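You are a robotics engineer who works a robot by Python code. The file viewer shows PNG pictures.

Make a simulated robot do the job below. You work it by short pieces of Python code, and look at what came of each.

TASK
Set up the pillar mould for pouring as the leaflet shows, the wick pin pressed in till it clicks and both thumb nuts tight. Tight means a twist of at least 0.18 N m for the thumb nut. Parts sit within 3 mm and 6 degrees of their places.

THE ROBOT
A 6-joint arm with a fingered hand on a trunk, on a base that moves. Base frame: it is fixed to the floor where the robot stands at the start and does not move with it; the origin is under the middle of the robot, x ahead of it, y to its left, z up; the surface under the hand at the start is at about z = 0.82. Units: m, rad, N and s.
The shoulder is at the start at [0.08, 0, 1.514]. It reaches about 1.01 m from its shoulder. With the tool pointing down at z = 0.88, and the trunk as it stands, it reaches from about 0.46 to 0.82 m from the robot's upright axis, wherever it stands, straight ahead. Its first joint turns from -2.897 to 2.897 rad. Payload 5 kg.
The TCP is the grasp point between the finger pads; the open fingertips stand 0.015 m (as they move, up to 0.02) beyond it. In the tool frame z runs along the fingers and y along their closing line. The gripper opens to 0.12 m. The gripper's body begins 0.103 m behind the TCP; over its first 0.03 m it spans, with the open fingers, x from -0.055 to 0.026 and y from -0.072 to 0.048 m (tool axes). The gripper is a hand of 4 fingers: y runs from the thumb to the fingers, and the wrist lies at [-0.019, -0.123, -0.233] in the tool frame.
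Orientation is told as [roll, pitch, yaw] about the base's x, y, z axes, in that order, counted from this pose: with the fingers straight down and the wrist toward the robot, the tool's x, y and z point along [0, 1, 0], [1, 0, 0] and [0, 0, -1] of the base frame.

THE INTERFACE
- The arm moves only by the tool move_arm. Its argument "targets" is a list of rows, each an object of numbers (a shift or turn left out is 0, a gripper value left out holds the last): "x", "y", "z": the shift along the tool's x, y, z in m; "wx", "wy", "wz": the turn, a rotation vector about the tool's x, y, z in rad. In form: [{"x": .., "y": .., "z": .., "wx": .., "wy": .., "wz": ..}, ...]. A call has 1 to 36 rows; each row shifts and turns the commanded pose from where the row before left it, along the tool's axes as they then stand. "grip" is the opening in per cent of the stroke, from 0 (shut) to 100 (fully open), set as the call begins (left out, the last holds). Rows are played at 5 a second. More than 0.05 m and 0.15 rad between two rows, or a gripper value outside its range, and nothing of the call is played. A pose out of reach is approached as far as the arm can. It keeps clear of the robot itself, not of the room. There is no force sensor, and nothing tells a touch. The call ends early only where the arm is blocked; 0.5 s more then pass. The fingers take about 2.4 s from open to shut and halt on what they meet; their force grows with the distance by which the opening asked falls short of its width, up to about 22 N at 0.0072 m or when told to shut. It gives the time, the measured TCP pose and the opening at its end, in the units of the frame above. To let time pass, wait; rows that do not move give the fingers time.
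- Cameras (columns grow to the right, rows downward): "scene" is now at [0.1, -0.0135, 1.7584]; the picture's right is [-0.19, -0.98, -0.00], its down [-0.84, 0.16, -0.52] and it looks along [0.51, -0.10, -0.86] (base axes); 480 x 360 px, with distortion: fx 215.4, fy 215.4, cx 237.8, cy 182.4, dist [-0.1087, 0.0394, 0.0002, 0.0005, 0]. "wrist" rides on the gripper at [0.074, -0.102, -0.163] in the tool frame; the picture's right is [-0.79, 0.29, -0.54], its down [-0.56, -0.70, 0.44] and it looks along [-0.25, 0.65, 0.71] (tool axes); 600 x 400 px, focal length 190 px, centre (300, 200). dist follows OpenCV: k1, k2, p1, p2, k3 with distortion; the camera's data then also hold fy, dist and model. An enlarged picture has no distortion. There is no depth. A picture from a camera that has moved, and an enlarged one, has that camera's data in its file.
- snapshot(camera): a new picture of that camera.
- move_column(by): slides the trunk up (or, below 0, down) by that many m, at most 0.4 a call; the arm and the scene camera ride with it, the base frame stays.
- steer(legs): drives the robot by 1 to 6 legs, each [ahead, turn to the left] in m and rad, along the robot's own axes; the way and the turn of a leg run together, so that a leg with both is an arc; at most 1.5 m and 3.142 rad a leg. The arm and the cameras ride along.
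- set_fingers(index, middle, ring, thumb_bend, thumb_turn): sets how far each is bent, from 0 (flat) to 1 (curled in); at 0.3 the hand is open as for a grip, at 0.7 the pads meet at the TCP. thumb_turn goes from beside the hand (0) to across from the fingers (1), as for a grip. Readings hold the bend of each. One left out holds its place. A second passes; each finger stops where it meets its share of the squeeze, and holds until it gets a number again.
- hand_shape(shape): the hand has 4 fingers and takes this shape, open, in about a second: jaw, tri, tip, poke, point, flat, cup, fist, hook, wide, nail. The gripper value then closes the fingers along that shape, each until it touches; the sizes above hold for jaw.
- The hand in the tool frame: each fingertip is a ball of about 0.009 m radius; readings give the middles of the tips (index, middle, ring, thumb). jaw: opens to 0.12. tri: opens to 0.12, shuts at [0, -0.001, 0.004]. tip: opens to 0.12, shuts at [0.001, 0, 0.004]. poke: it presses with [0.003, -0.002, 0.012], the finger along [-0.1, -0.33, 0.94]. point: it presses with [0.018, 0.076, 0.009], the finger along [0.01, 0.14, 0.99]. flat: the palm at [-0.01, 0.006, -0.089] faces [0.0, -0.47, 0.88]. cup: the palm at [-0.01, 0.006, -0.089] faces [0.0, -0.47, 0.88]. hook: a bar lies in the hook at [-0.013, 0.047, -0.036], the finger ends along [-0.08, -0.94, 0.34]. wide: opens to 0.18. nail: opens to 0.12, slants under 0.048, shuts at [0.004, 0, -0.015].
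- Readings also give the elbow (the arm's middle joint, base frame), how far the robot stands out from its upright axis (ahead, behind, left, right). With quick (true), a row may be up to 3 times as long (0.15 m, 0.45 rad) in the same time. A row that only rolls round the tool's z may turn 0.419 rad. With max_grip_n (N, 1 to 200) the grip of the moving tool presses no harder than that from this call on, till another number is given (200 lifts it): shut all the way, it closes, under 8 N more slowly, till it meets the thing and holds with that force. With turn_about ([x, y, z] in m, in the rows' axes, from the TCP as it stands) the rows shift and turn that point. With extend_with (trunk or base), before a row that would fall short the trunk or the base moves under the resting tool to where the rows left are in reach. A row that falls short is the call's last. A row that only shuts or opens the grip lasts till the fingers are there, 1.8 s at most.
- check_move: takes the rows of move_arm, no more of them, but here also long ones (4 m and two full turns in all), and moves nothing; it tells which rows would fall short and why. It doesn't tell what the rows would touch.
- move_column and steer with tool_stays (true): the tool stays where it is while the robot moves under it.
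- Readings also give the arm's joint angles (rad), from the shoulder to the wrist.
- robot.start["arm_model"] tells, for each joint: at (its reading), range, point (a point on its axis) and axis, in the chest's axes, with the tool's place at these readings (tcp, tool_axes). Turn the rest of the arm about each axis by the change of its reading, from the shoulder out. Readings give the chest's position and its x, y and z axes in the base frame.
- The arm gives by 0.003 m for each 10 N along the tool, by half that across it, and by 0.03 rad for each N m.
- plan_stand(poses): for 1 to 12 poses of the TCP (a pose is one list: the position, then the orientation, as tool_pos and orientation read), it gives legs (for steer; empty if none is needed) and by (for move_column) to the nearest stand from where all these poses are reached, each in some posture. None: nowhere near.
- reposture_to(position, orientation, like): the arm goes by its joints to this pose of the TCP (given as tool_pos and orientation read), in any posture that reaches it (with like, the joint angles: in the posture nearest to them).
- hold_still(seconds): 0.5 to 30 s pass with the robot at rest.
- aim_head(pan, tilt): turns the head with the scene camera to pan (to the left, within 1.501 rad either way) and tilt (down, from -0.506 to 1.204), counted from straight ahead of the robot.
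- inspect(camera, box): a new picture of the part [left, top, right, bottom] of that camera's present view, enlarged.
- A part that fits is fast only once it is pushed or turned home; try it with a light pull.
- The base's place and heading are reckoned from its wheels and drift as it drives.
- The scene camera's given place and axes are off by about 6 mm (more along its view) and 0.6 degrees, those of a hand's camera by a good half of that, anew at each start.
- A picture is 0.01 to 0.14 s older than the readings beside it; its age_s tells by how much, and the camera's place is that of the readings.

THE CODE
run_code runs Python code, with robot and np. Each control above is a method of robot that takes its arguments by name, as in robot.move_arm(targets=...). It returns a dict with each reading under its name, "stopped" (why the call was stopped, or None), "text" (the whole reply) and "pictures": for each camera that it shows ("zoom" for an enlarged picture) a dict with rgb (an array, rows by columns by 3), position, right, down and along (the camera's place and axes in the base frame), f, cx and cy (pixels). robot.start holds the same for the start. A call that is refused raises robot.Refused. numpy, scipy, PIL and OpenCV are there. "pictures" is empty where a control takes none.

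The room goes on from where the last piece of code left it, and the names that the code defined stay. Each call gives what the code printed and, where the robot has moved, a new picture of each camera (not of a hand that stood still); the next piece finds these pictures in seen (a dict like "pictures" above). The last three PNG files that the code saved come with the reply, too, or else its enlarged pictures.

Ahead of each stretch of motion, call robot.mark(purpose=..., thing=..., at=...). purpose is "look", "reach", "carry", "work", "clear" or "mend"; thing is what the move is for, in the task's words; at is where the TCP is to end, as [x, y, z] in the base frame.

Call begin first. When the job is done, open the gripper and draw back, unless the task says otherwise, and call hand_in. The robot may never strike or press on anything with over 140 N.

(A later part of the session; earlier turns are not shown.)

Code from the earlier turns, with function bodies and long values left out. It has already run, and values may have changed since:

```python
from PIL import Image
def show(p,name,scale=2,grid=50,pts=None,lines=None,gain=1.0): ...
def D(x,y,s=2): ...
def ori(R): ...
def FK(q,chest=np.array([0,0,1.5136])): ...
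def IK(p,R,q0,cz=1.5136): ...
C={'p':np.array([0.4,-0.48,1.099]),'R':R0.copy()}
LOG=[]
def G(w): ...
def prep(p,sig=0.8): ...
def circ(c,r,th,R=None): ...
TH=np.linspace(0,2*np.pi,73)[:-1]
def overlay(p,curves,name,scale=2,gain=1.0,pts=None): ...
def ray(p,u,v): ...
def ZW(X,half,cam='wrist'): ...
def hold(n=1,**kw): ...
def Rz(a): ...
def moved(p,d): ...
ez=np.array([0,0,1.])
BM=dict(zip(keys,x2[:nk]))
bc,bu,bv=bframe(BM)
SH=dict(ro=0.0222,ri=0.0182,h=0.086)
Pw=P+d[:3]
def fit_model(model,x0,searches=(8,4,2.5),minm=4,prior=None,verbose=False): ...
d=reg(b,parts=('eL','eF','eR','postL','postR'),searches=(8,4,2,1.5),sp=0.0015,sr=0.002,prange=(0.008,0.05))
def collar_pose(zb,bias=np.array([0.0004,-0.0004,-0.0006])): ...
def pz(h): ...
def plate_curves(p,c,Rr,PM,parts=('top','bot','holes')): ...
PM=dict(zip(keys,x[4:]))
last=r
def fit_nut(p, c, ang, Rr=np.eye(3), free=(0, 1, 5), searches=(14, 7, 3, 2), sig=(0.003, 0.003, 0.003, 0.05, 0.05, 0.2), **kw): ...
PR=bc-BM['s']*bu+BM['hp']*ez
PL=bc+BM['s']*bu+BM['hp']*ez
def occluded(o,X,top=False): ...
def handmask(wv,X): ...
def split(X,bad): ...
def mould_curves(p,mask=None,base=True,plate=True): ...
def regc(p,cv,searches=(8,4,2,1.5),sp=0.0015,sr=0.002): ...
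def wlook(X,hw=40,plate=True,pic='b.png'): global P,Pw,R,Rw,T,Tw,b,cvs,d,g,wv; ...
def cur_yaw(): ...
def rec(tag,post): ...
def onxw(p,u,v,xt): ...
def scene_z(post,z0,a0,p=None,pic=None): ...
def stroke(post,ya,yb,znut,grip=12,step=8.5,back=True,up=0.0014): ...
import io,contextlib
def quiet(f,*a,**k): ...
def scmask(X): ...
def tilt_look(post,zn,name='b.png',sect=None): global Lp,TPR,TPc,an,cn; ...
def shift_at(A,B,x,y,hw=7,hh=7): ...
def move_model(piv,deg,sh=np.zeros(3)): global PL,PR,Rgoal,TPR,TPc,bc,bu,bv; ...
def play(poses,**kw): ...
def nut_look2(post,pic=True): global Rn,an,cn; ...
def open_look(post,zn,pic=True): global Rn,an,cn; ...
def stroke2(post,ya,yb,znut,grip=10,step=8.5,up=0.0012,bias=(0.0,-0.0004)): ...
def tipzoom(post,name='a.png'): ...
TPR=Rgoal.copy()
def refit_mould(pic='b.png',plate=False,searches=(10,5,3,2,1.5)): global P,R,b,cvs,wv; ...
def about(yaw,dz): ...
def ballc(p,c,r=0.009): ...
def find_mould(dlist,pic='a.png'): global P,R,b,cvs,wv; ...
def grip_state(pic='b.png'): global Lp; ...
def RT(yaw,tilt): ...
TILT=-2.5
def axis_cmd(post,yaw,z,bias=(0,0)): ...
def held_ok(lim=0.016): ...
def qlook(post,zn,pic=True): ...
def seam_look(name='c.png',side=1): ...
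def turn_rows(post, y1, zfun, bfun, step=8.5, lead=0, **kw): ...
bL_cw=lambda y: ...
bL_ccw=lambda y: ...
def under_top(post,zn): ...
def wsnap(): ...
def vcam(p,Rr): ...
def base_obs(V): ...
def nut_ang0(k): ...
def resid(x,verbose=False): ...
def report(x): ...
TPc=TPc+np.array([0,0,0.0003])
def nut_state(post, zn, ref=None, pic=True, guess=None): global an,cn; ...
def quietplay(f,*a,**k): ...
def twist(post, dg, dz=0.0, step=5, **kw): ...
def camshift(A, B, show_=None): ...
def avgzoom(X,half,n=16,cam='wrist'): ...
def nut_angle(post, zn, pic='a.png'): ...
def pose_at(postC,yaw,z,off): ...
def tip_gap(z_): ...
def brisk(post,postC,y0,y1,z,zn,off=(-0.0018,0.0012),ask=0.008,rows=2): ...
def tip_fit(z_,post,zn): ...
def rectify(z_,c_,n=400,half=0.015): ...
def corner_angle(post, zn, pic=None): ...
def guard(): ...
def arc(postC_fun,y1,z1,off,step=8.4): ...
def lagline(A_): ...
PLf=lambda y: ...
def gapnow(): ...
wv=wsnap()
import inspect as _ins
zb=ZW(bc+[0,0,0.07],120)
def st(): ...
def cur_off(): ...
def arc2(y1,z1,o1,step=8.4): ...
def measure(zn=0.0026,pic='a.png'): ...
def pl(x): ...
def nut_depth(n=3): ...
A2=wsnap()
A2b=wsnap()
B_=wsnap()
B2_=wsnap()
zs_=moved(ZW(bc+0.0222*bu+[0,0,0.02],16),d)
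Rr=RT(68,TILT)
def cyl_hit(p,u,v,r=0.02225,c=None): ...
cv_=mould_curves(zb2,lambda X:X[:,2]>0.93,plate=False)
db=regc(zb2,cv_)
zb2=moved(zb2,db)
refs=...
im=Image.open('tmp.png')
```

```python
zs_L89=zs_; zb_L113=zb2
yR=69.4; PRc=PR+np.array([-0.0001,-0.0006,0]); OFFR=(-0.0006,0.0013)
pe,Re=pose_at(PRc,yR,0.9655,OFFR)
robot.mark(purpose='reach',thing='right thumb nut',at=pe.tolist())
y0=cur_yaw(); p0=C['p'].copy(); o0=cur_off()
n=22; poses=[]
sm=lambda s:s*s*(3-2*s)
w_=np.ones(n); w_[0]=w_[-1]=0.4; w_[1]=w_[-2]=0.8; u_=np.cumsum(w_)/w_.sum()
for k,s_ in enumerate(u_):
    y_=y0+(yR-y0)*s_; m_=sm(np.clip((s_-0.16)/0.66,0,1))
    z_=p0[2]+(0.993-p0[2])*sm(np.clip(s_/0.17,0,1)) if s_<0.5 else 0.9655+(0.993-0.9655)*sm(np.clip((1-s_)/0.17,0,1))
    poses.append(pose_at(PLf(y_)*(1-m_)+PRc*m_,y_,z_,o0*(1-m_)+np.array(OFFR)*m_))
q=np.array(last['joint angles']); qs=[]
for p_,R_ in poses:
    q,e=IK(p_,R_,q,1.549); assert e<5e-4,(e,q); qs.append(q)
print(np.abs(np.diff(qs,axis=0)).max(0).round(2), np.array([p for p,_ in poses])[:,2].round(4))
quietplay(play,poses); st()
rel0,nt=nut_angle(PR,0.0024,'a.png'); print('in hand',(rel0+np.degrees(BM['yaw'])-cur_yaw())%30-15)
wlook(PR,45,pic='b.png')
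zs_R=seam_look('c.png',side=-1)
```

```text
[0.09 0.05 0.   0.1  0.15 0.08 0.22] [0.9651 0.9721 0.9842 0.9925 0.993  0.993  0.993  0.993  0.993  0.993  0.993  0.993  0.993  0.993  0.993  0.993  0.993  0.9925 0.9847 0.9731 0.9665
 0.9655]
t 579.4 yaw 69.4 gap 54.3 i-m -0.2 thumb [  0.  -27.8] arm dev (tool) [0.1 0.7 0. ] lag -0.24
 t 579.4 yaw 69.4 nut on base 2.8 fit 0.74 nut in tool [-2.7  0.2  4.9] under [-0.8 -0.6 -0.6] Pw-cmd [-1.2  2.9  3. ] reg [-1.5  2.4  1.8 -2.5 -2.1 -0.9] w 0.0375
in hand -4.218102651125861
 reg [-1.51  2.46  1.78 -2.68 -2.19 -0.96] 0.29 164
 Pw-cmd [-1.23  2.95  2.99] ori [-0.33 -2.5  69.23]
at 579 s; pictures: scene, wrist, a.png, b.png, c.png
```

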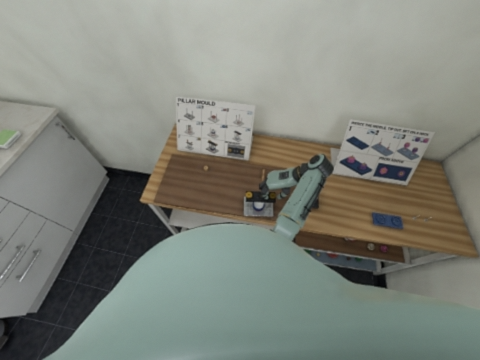

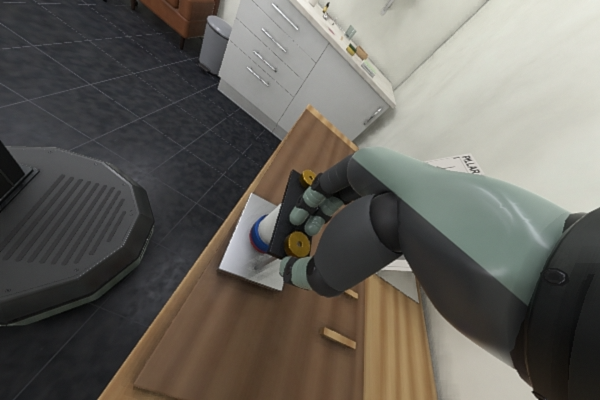

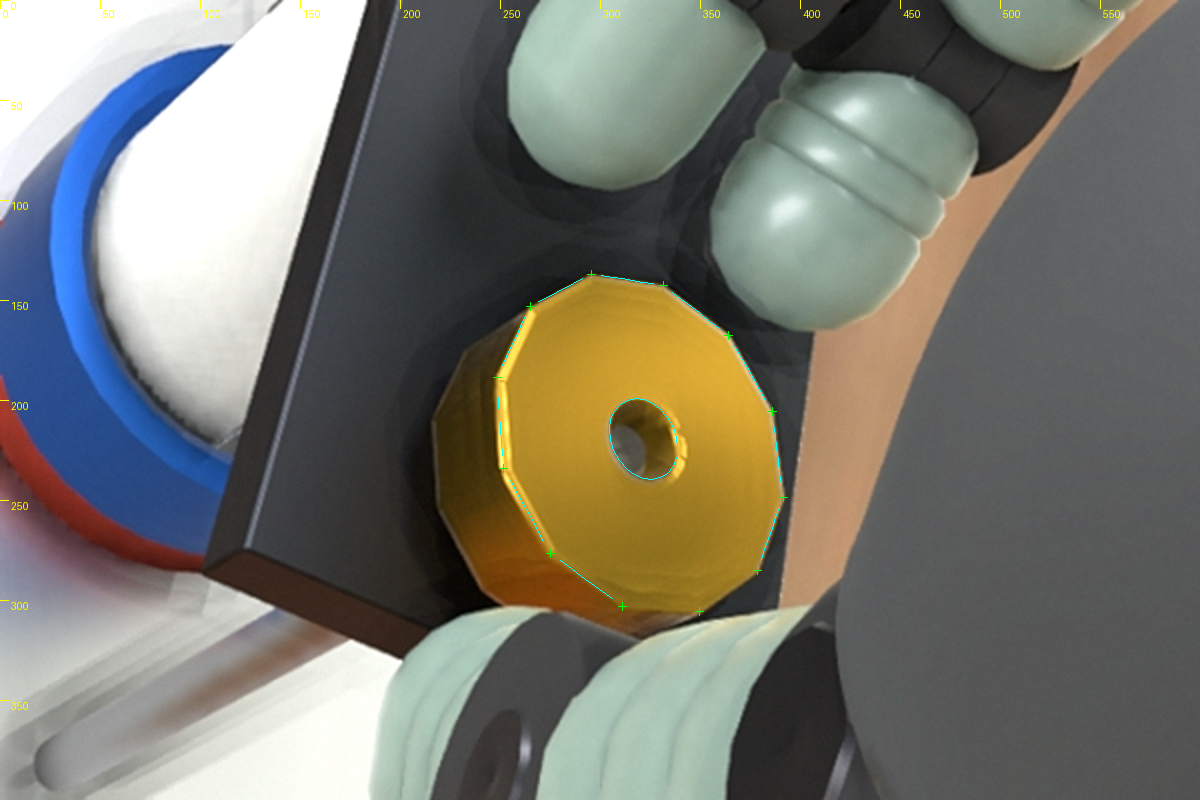

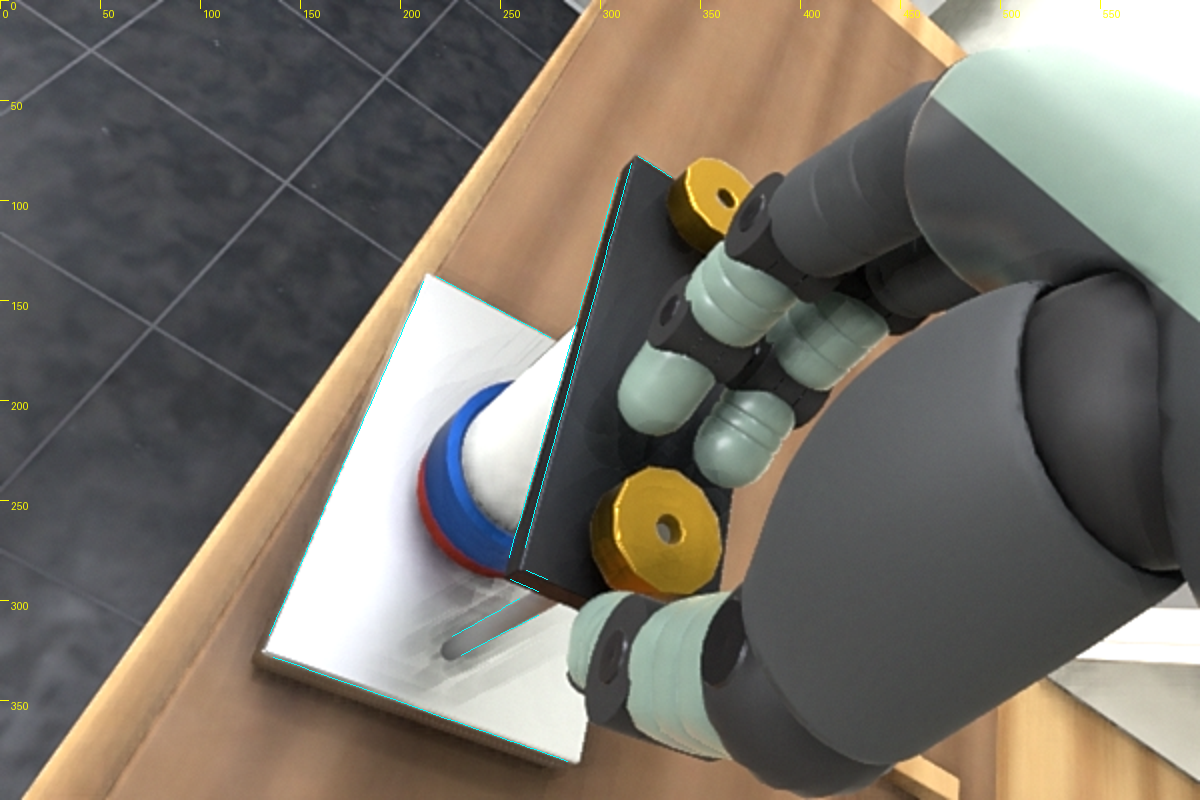

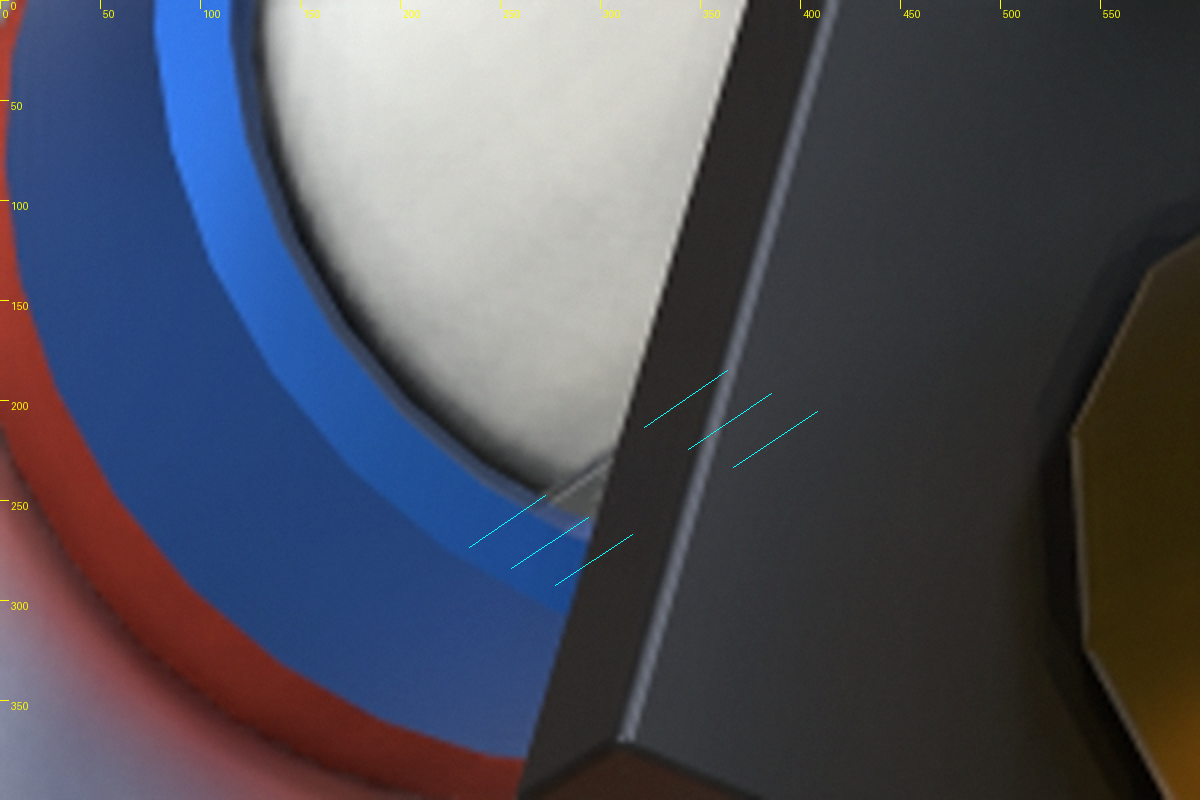

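```python
zs_R69=zs_R
for uv in [(545,497),(612,452),(553,502),(612,460)]: print(uv,cyl_hit(zs_R,*D(*uv)))
def nut_free(post,pic='a.png'):
    z_=moved(ZW(post-0.004*ez,36),d); prep(z_)
    c_,a_,_=quiet(fit_nut,z_,Pw+Rw@nt,np.radians(rel0)+BM['yaw'],free=(0,1,2,5),sig=(0.003,0.003,0.004,0.03,0.03,0.2),searches=(6,4,2,1.5),sect=[(-60,50),(-180,-60),(110,180)],botsect=[(-60,10)])
    if pic: overlay(z_,fit_nut.cv,pic,gain=1.6)
    print(' nut in tool (by size)',((c_-Pw)@Rw*1000).round(2)); return (c_-Pw)@Rw
nf=nut_free(PR)
print(SH)
```

```text
(545, 497) (np.float64(174.17351511692755), np.float64(25.857097229814443))
(612, 452) (np.float64(174.28525049553326), np.float64(32.58951352024264))
(553, 502) (np.float64(175.37138374754812), np.float64(25.80844777279234))
(612, 460) (np.float64(175.1848045710927), np.float64(31.945011593449202))
 nut in tool (by size) [-2.29 -0.39  3.93]
{'ro': np.float64(0.022246207077466162), 'ri': np.float64(0.018073627848661736), 'h': 0.084}
at 579 s; pictures: a.png
```

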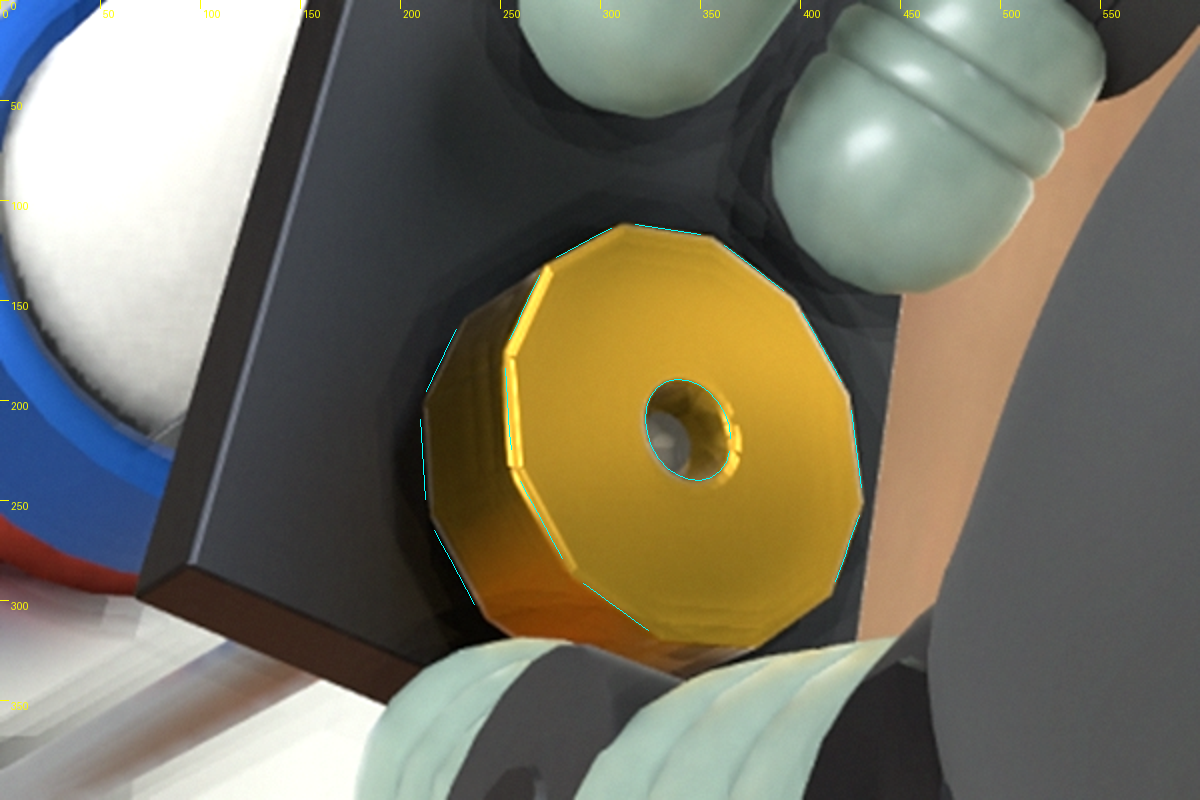

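```python
p_=C['p']+C['R']@np.array([-0.0018,-0.0017,0]); p_[2]=C['p'][2]-0.0031
robot.mark(purpose='reach',thing='right thumb nut',at=p_.tolist())
quietplay(play,[(p_,C['R'].copy())],grip=G(0.036)); st()
rel0,nt=nut_angle(PR,0.0024,None); nf=nut_free(PR); Aopen=wsnap()
```

```text
t 580.0 yaw 69.4 gap 54.3 i-m -0.2 thumb [  0.  -27.8] arm dev (tool) [-1.  -0.3 -0.9] lag -0.30
 t 580.0 yaw 69.4 nut on base 2.9 fit 0.71 nut in tool [-0.6  2.7  1.3] under [2.9 3.1 3. ] Pw-cmd [-1.3  2.   2.4] reg [-1.4  1.5  0.7 -3.7 -2.1  0.4] w 0.0375
 nut in tool (by size) [-0.23  2.05  0.38]
at 580 s; pictures: scene, wrist, a.png
```

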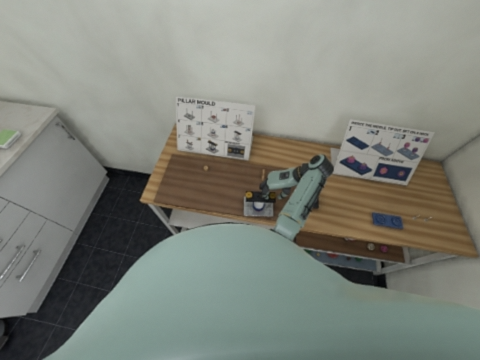

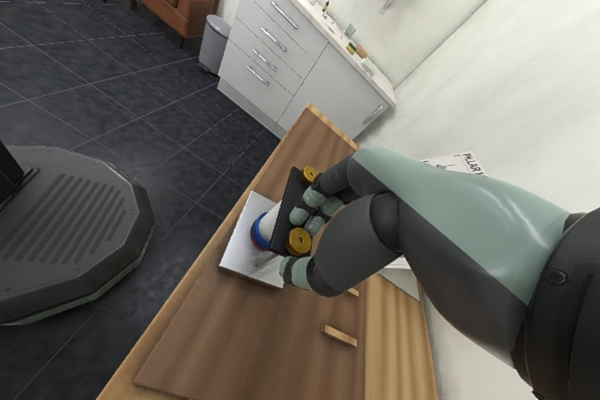

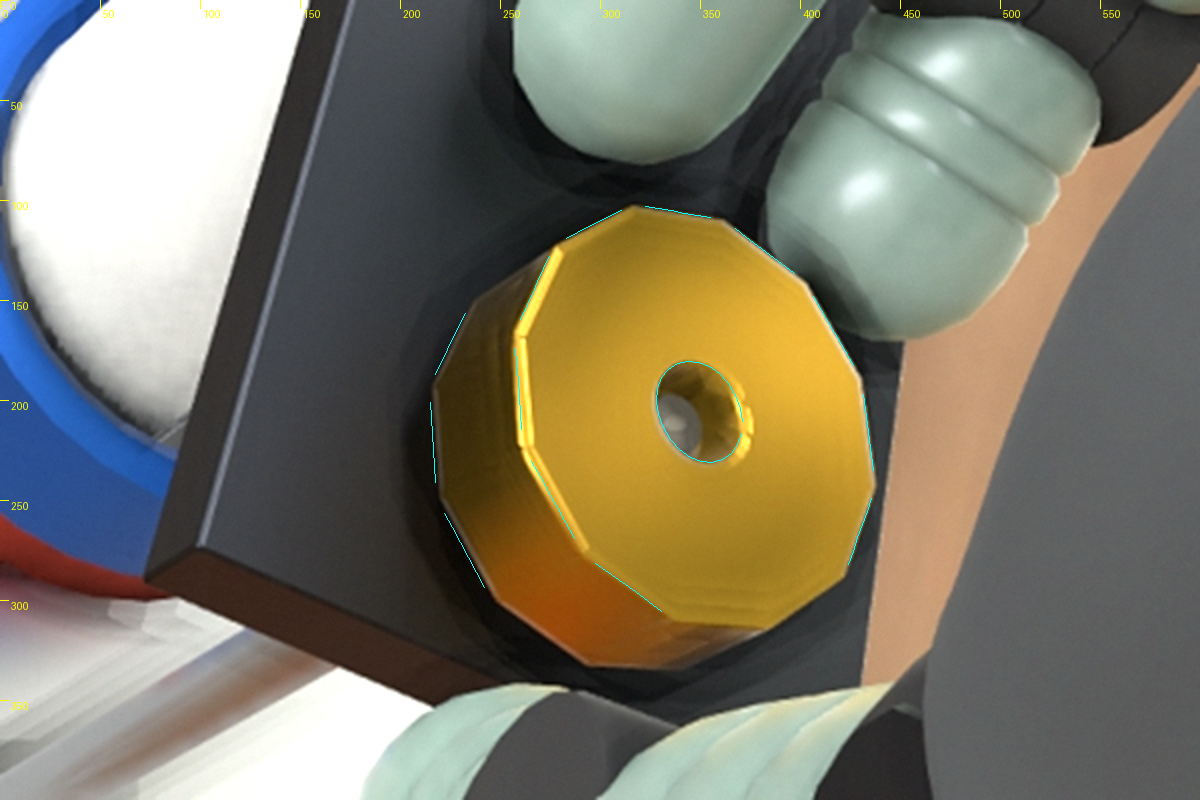

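```python
def measureR(pic='a.png'):
    global PL
    keep=PL
    buf=io.StringIO()
    with contextlib.redirect_stdout(buf): A_=corner_angle(PR,0.0024,pic)
    s_=buf.getvalue(); import re
    nob=float(re.search(r'nut on base ([\d.]+)',s_).group(1)); nt_=np.array([float(v) for v in re.search(r'nut in tool \[([^\]]+)\]',s_).group(1).split()]); lag=float(re.search(r'lag (-?[\d.]+)',s_).group(1))
    print('    nut on base',nob,'in tool',nt_,'cam lag',lag); return A_,nt_
robot.mark(purpose='work',thing='right thumb nut',at=C['p'].tolist())
quietplay(hold,1,grip=G(0.008),max_grip_n=200); t_,dv_=st(); A0,nt_=measureR(); camshift(Aopen,A0)
if gapnow()>0.0355 and abs(t_[0,1]-t_[1,1]+1)<2.2:
    ax=np.array([-0.0006,0.0020,0.004]); twist(PR,-12,step=4); t_,dv_=st(); A1,nt_=measureR(pic='b.png'); lagline(A1)
```

```text
t 581.5 yaw 69.4 gap 37.4 i-m 0.5 thumb [  0.4 -18.1] arm dev (tool) [-1.1  0.1 -0.5] lag -0.30
    nut on base 1.5 in tool [-0.1  1.9  1. ] cam lag -0.31
 hand moved mm [ 0.3   0.44 -0.25] in tool [-0.13  0.5   0.27] turned deg [-0.057 -0.031 -0.009] +- 0.006 n [12, 80] res 0.066
t 582.7 yaw 57.4 gap 37.0 i-m -3.3 thumb [ -3.1 -17.9] arm dev (tool) [-0.4  0.7 -1. ] lag 0.12
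    nut on base 2.3 in tool [-1.4  2.1  1.5] cam lag 0.1
   lag by reading 0.12, by camera place 0.09
at 583 s; pictures: scene, wrist, a.png, b.png
```

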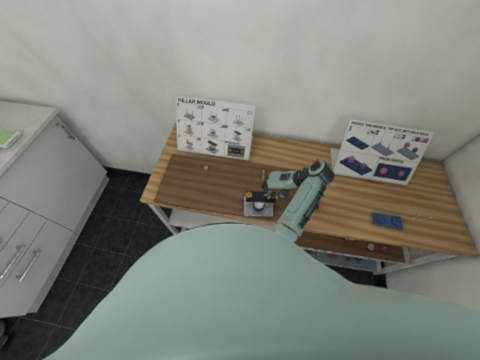

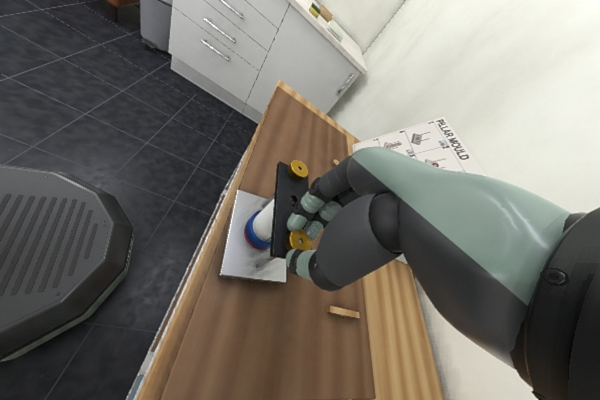

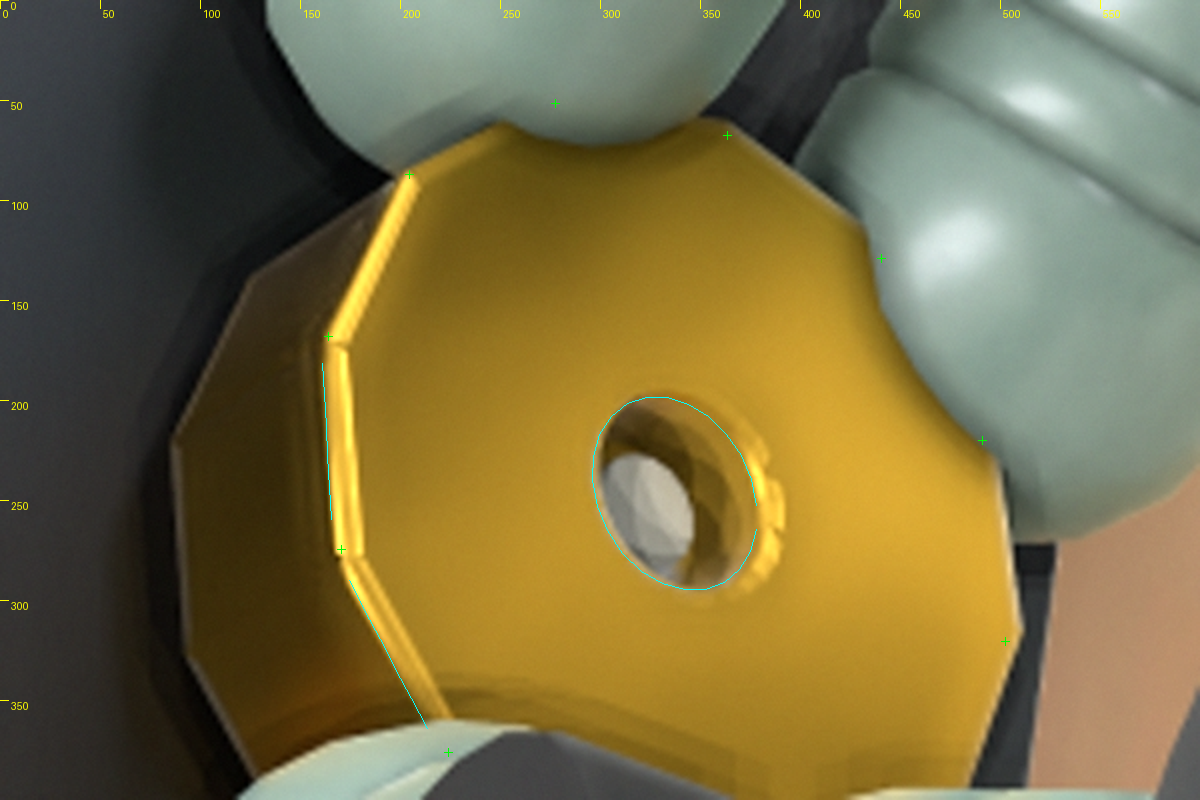

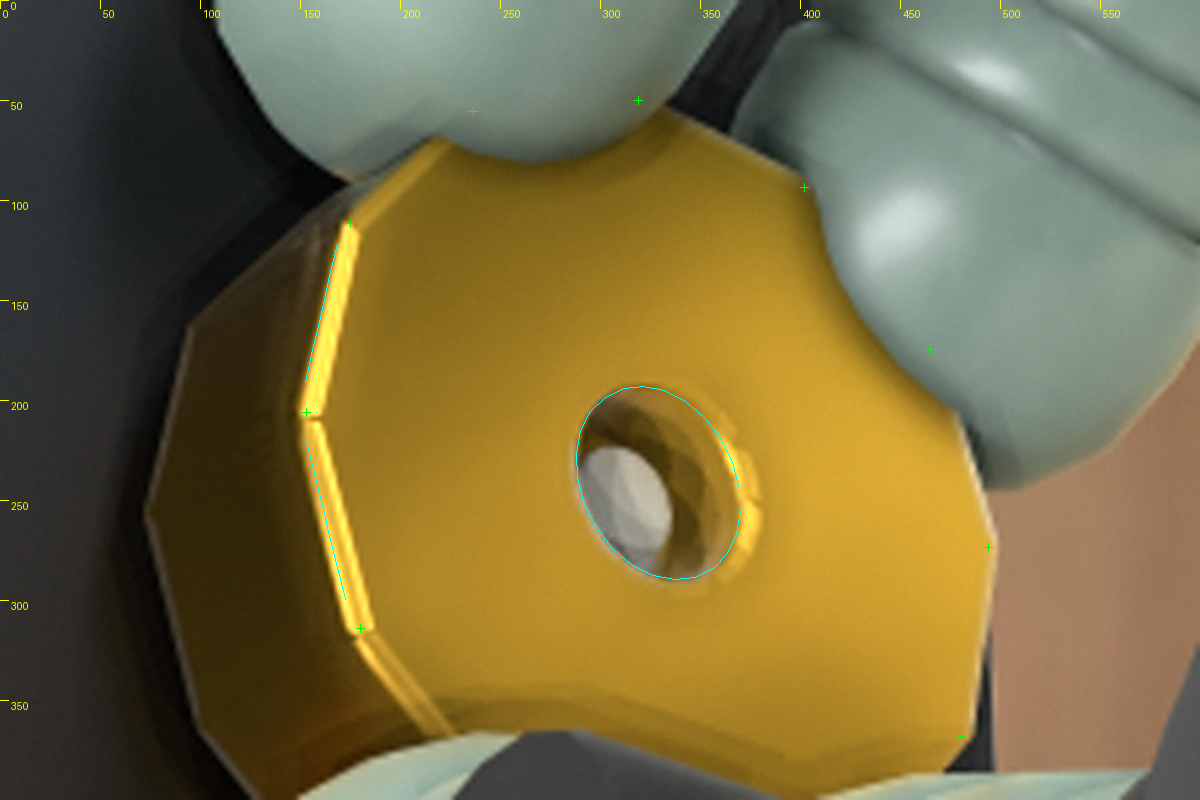

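```python
p_keep=C['p'].copy()
ax=np.array([-0.0010,0.0020,0.004]); twist(PR,-10,step=4); t_,dv_=st(); A2,nt_=measureR(pic='b.png'); lagline(A2)
```

```text
t 583.8 yaw 47.4 gap 36.7 i-m -1.0 thumb [ -4.3 -17.9] arm dev (tool) [-1.   0.6 -0.8] lag 0.04
    nut on base 1.8 in tool [-0.6  2.   1.1] cam lag 0.06
   lag by reading 0.04, by camera place 0.10
at 584 s; pictures: scene, wrist, b.png
```

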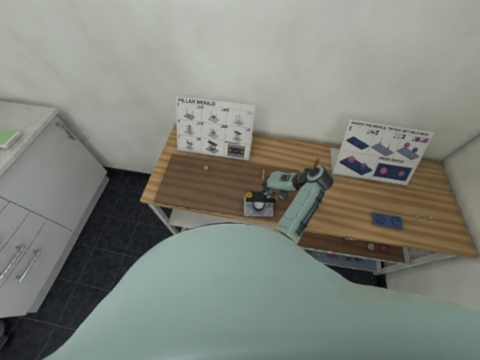

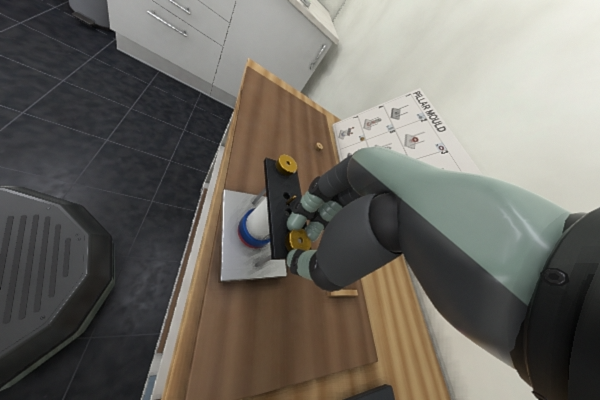

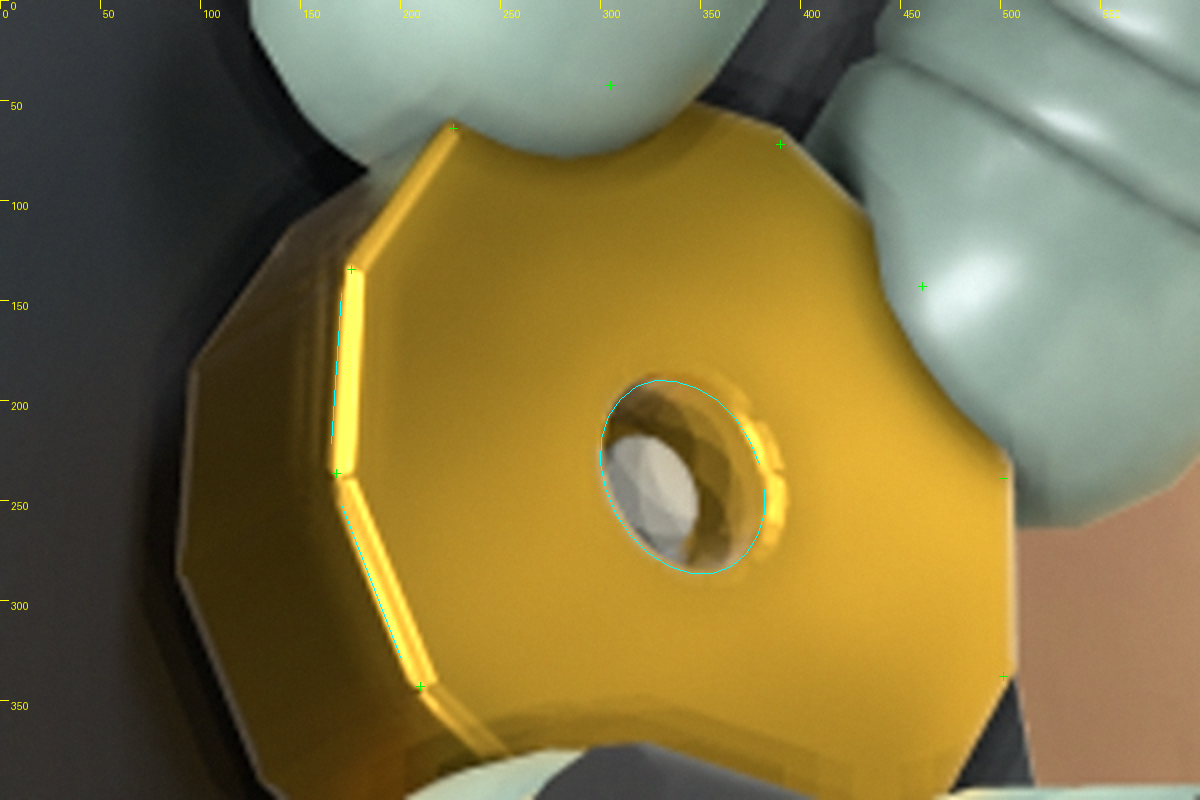

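```python
A2=wsnap(); A2b=wsnap()
quietplay(hold,1,grip=G(0.036)); st()
B_=wsnap(); B2_=wsnap()
for a_,b_ in ((A2,B_),(A2b,B2_)):
    xs_=camshift(a_,b_); print('torque',-xs_[5]/0.03)
rel0,nt=nut_angle(PR,0.0024,None)
wlook(PR,45,pic='b.png')
zs_R47=seam_look('c.png',side=-1)
zp=moved(ZW(bc+[0,0,0.105],75),d); show(zp,'a.png',2,gain=1.8)
```

```text
t 585.2 yaw 47.4 gap 54.9 i-m 0.0 thumb [ -0.9 -28. ] arm dev (tool) [-1.1  0.8 -1.5] lag -0.19
 hand moved mm [ 0.23 -0.3   0.37] in tool [-0.37 -0.05 -0.38] turned deg [ 0.116  0.059 -0.237] +- 0.007 n [25, 67] res 0.067
torque 0.13802994710961347
 hand moved mm [ 0.24 -0.31  0.35] in tool [-0.39 -0.05 -0.36] turned deg [ 0.119  0.06  -0.237] +- 0.008 n [26, 71] res 0.065
torque 0.13778740282460905
 t 585.2 yaw 47.4 nut on base 2.9 fit 0.75 nut in tool [-0.6  2.4  1.8] under [2.8 2.2 3.5] Pw-cmd [-1.4  2.2  3. ] reg [-2.3  1.6  0.6 -3.5 -2.9 -1.2] w 0.0353
 reg [-2.31  1.63  0.62 -3.48 -2.87 -1.21] 0.27 203
 Pw-cmd [-1.45  2.24  2.96] ori [-0.34 -2.39 47.2 ]
at 585 s; pictures: scene, wrist, b.png, c.png, a.png
```

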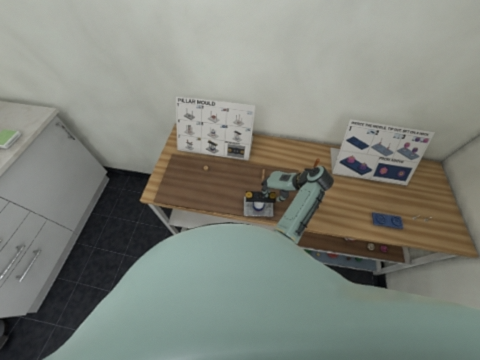

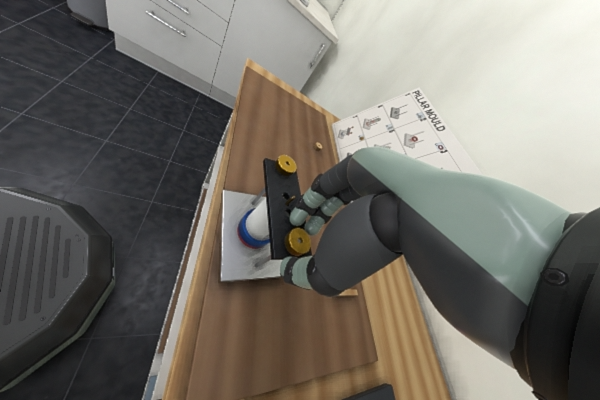

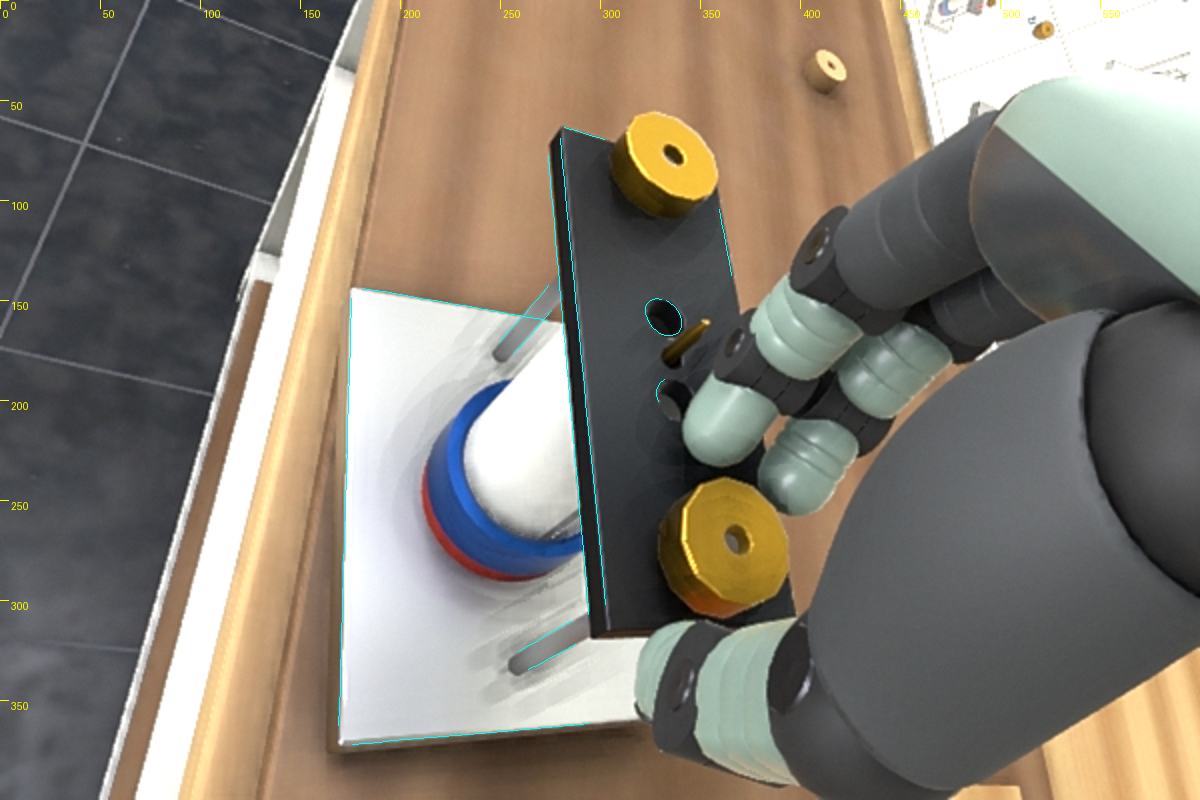

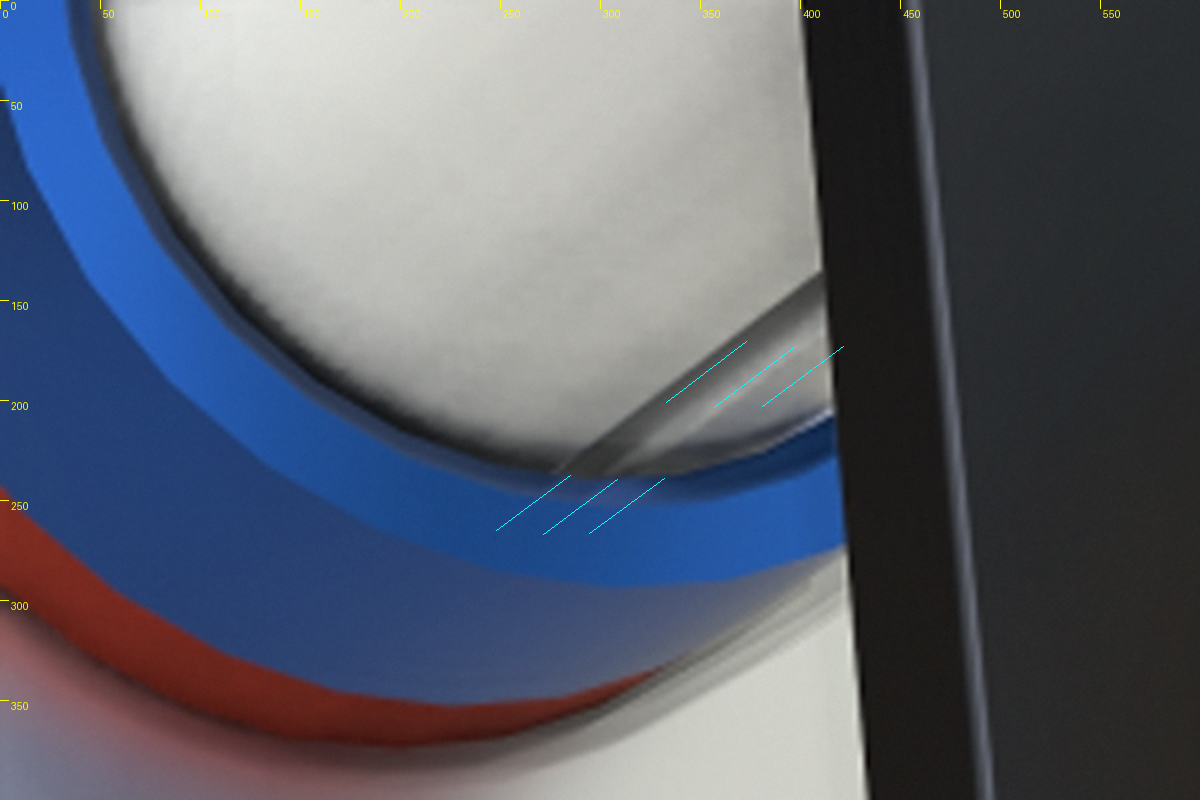

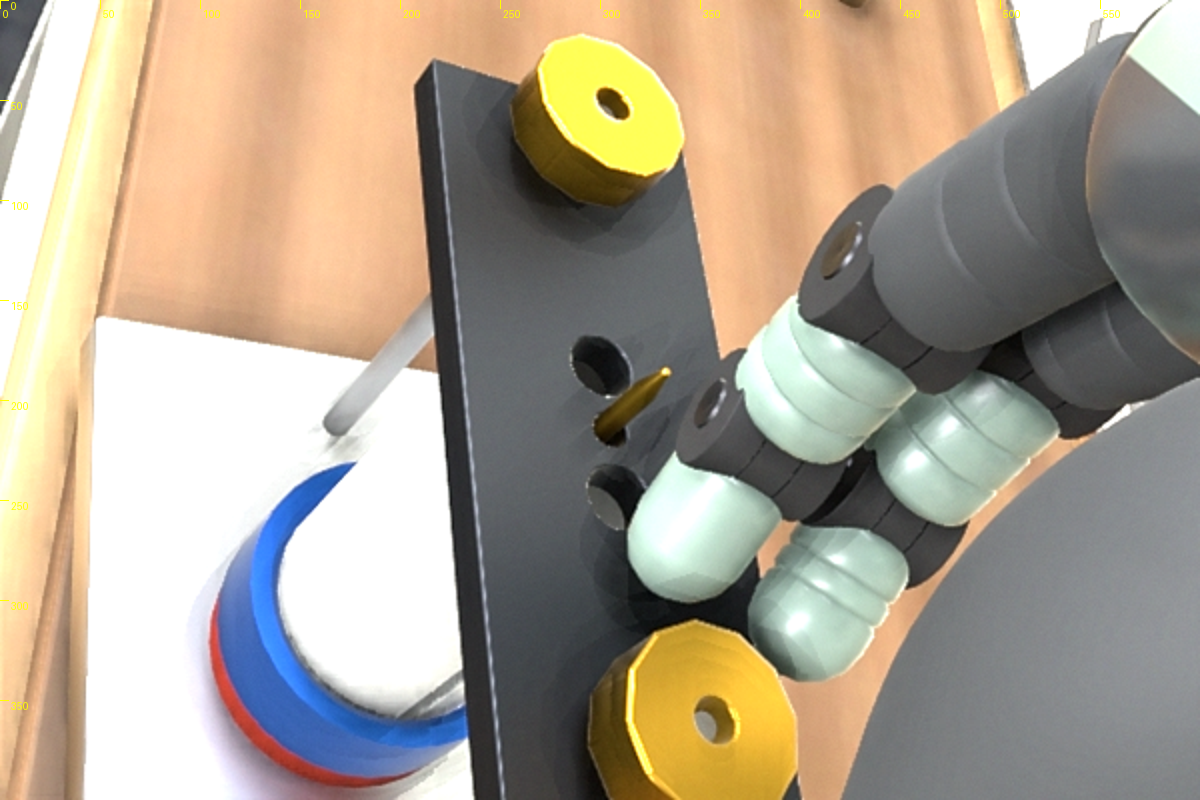

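```python
for L_ in LOG[-45:]:
    p_,R_,r_=L_
    if r_['t']<505: continue
    q=np.array(r_['joint angles']); ch=np.array(r_['chest position']); Pf,Qf,_=FK(q,ch); Qf=np.array(r_['chest axes']).T@Qf
    yf=np.degrees(ori(Qf))[2]; yr=np.degrees(r_['orientation'][2]); yc=np.degrees(ori(R_))[2]; t_=np.array(r_['fingertips'])*1000
    print(r_['t'],'cmd %.1f'%yc,'w %.0f'%(r_['width']*1000),'read-cmd %.2f'%(yr-yc),'fk-cmd %.2f'%(yf-yc),'read-fk %.2f'%(yr-yf),'thumb x',t_[3,0].round(1),'dz read-fk %.1f'%((r_['tool_pos'][2]-Pf[2])*1000))
```

```text
505.3 cmd 68.0 w 34 read-cmd 0.12 fk-cmd 0.08 read-fk 0.05 thumb x 0.3 dz read-fk 0.1
506.6 cmd 68.0 w 22 read-cmd 0.01 fk-cmd -0.02 read-fk 0.03 thumb x 0.3 dz read-fk -0.7
507.6 cmd 56.0 w 21 read-cmd 0.38 fk-cmd 0.44 read-fk -0.06 thumb x -2.5 dz read-fk -1.7
508.5 cmd 44.0 w 20 read-cmd 0.81 fk-cmd 0.75 read-fk 0.06 thumb x -2.5 dz read-fk -1.4
510.0 cmd 44.0 w 33 read-cmd 0.35 fk-cmd 0.26 read-fk 0.09 thumb x -1.1 dz read-fk -1.0
512.8 cmd 28.2 w 36 read-cmd 0.22 fk-cmd 0.20 read-fk 0.02 thumb x -0.1 dz read-fk 0.7
513.4 cmd 23.5 w 36 read-cmd -0.01 fk-cmd -0.05 read-fk 0.04 thumb x -0.1 dz read-fk 1.6
514.7 cmd 23.5 w 21 read-cmd 0.11 fk-cmd 0.01 read-fk 0.10 thumb x -0.2 dz read-fk -1.5
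515.9 cmd 4.5 w 20 read-cmd 0.14 fk-cmd 0.27 read-fk -0.13 thumb x -1.2 dz read-fk 0.6
517.0 cmd -17.5 w 19 read-cmd 0.37 fk-cmd 0.42 read-fk -0.05 thumb x -1.2 dz read-fk 0.4
518.9 cmd -62.0 w 20 read-cmd 0.06 fk-cmd 0.11 read-fk -0.05 thumb x -0.1 dz read-fk -1.1
520.9 cmd -113.0 w 19 read-cmd 0.07 fk-cmd 0.10 read-fk -0.03 thumb x -0.5 dz read-fk -1.5
522.4 cmd -113.0 w 34 read-cmd -0.04 fk-cmd 0.03 read-fk -0.08 thumb x -0.1 dz read-fk -0.5
527.6 cmd 80.5 w 33 read-cmd 0.29 fk-cmd 0.22 read-fk 0.06 thumb x 0.2 dz read-fk 0.4
537.6 cmd 80.5 w 33 read-cmd 0.06 fk-cmd 0.22 read-fk -0.16 thumb x 0.2 dz read-fk 0.4
538.9 cmd 80.5 w 10 read-cmd 0.06 fk-cmd 0.10 read-fk -0.04 thumb x -0.9 dz read-fk 0.7
542.1 cmd 19.0 w 36 read-cmd 0.08 fk-cmd 0.14 read-fk -0.06 thumb x 0.0 dz read-fk 1.5
543.4 cmd 19.0 w 16 read-cmd 0.08 fk-cmd 0.06 read-fk 0.02 thumb x -0.6 dz read-fk 1.1
545.2 cmd 20.0 w 34 read-cmd -0.06 fk-cmd -0.02 read-fk -0.04 thumb x 0.1 dz read-fk 1.8
545.6 cmd 20.0 w 34 read-cmd -0.12 fk-cmd -0.10 read-fk -0.01 thumb x 0.1 dz read-fk 0.6
546.9 cmd 20.0 w 20 read-cmd -0.12 fk-cmd 0.01 read-fk -0.13 thumb x 0.0 dz read-fk 0.8
549.2 cmd -45.0 w 18 read-cmd 0.31 fk-cmd 0.28 read-fk 0.02 thumb x 0.0 dz read-fk -1.1
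551.7 cmd -113.0 w 6 read-cmd -0.33 fk-cmd -0.37 read-fk 0.04 thumb x 1.2 dz read-fk 0.8
552.6 cmd -113.0 w 33 read-cmd -0.27 fk-cmd -0.26 read-fk -0.01 thumb x -0.9 dz read-fk -1.3
557.0 cmd 26.0 w 39 read-cmd 0.13 fk-cmd 0.06 read-fk 0.06 thumb x 0.4 dz read-fk -0.8
557.5 cmd 26.0 w 39 read-cmd -0.05 fk-cmd -0.04 read-fk -0.01 thumb x 0.4 dz read-fk -0.1
558.8 cmd 26.0 w 19 read-cmd -0.16 fk-cmd -0.09 read-fk -0.07 thumb x 0.1 dz read-fk 0.0
560.1 cmd -2.0 w 18 read-cmd 0.17 fk-cmd 0.23 read-fk -0.07 thumb x -3.0 dz read-fk 0.3
561.6 cmd -2.0 w 35 read-cmd -0.41 fk-cmd -0.30 read-fk -0.11 thumb x -1.1 dz read-fk -2.3
562.3 cmd -5.5 w 35 read-cmd -0.00 fk-cmd 0.03 read-fk -0.03 thumb x 0.7 dz read-fk 0.3
564.1 cmd -5.5 w 20 read-cmd -0.00 fk-cmd 0.05 read-fk -0.05 thumb x 0.0 dz read-fk -0.0
565.2 cmd -17.5 w 19 read-cmd -0.09 fk-cmd -0.12 read-fk 0.03 thumb x -3.2 dz read-fk -0.8
566.1 cmd -25.5 w 18 read-cmd 0.23 fk-cmd 0.20 read-fk 0.03 thumb x -4.1 dz read-fk -0.1
567.7 cmd -25.5 w 34 read-cmd -0.17 fk-cmd -0.11 read-fk -0.06 thumb x -0.4 dz read-fk 0.0
569.3 cmd -65.9 w 34 read-cmd -0.29 fk-cmd -0.27 read-fk -0.02 thumb x -0.4 dz read-fk -0.8
570.6 cmd -65.9 w 18 read-cmd -0.17 fk-cmd -0.14 read-fk -0.03 thumb x -0.5 dz read-fk -0.1
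571.9 cmd -77.9 w 17 read-cmd -0.03 fk-cmd -0.04 read-fk 0.00 thumb x -3.2 dz read-fk -1.2
572.9 cmd -88.9 w 15 read-cmd 0.42 fk-cmd 0.50 read-fk -0.07 thumb x -5.1 dz read-fk -1.9
574.6 cmd -88.9 w 38 read-cmd -0.04 fk-cmd -0.07 read-fk 0.04 thumb x 0.0 dz read-fk -0.6
579.4 cmd 69.4 w 38 read-cmd -0.24 fk-cmd -0.19 read-fk -0.05 thumb x 0.0 dz read-fk -1.6
580.0 cmd 69.4 w 38 read-cmd -0.30 fk-cmd -0.35 read-fk 0.05 thumb x 0.0 dz read-fk -0.1
581.5 cmd 69.4 w 23 read-cmd -0.30 fk-cmd -0.23 read-fk -0.07 thumb x 0.4 dz read-fk -0.5
582.7 cmd 57.4 w 20 read-cmd 0.12 fk-cmd 0.10 read-fk 0.03 thumb x -3.1 dz read-fk 0.0
583.8 cmd 47.4 w 21 read-cmd 0.04 fk-cmd 0.09 read-fk -0.05 thumb x -4.3 dz read-fk 0.4
585.2 cmd 47.4 w 35 read-cmd -0.19 fk-cmd -0.20 read-fk 0.01 thumb x -0.9 dz read-fk 0.1
at 585 s; pictures: none, as the robot has not moved
```

```python
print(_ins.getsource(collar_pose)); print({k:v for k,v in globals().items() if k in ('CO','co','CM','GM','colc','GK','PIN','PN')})
bb=moved(ZW(bc+[0,0,0.06],125),d); prep(bb); o_=np.array(bb['position'])
# base alone gives the camera, then the plate is fitted freely
cvb=mould_curves(bb,lambda X:handmask(wv,X),plate=False); d2=regc(bb,cvb,searches=(4,2,1.5),sp=0.003,sr=0.004); bb=moved(bb,d2); prep(bb)
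L0=[]
for X in plate_curves(bb,TPc,TPR,PM,('top','bot','pA','pB')):
    for Y in split(X,occluded(o_,X,True)|handmask(wv,X)): L0.append((Y-TPc)@TPR)
x,e,n=fit_model(lambda x:[(bb,pl(x)[0]+l@pl(x)[1].T,None,0) for l in L0],np.zeros(6),(5,3,2,1.5),minm=2,prior=(np.zeros(6),np.array([0.0005,0.0005,0.003,0.03,0.03,0.02])))
print('plate shift (u,v,z) mm',(x[:3]*1000).round(2),'tilts deg',np.degrees(x[3:]).round(2),round(e,2),n,(fit_model.sd*1000).round(2))
zq=moved(moved(ZW(bc+[0,0,0.112],22),d),d2); overlay(zq,[np.array([bc+[0,0,h_] for h_ in (0.1006,0.9655-bc[2])]),circ(pl(x)[0],PM['r0'],TH[::3])],'a.png',gain=1.8)
zc=moved(moved(ZW(bc+[0,0,0.02],48),d),d2); show(zc,'b.png',2,gain=1.2)
```

```text
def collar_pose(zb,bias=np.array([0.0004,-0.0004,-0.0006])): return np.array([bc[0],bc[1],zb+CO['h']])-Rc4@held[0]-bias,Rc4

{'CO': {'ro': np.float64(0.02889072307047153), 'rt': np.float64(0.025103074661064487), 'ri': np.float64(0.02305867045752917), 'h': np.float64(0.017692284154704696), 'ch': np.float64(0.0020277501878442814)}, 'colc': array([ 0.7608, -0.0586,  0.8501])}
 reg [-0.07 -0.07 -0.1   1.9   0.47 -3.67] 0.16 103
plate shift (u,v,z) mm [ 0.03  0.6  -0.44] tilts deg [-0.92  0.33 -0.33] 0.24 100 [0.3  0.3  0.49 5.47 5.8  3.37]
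at 585 s; pictures: a.png, b.png
```

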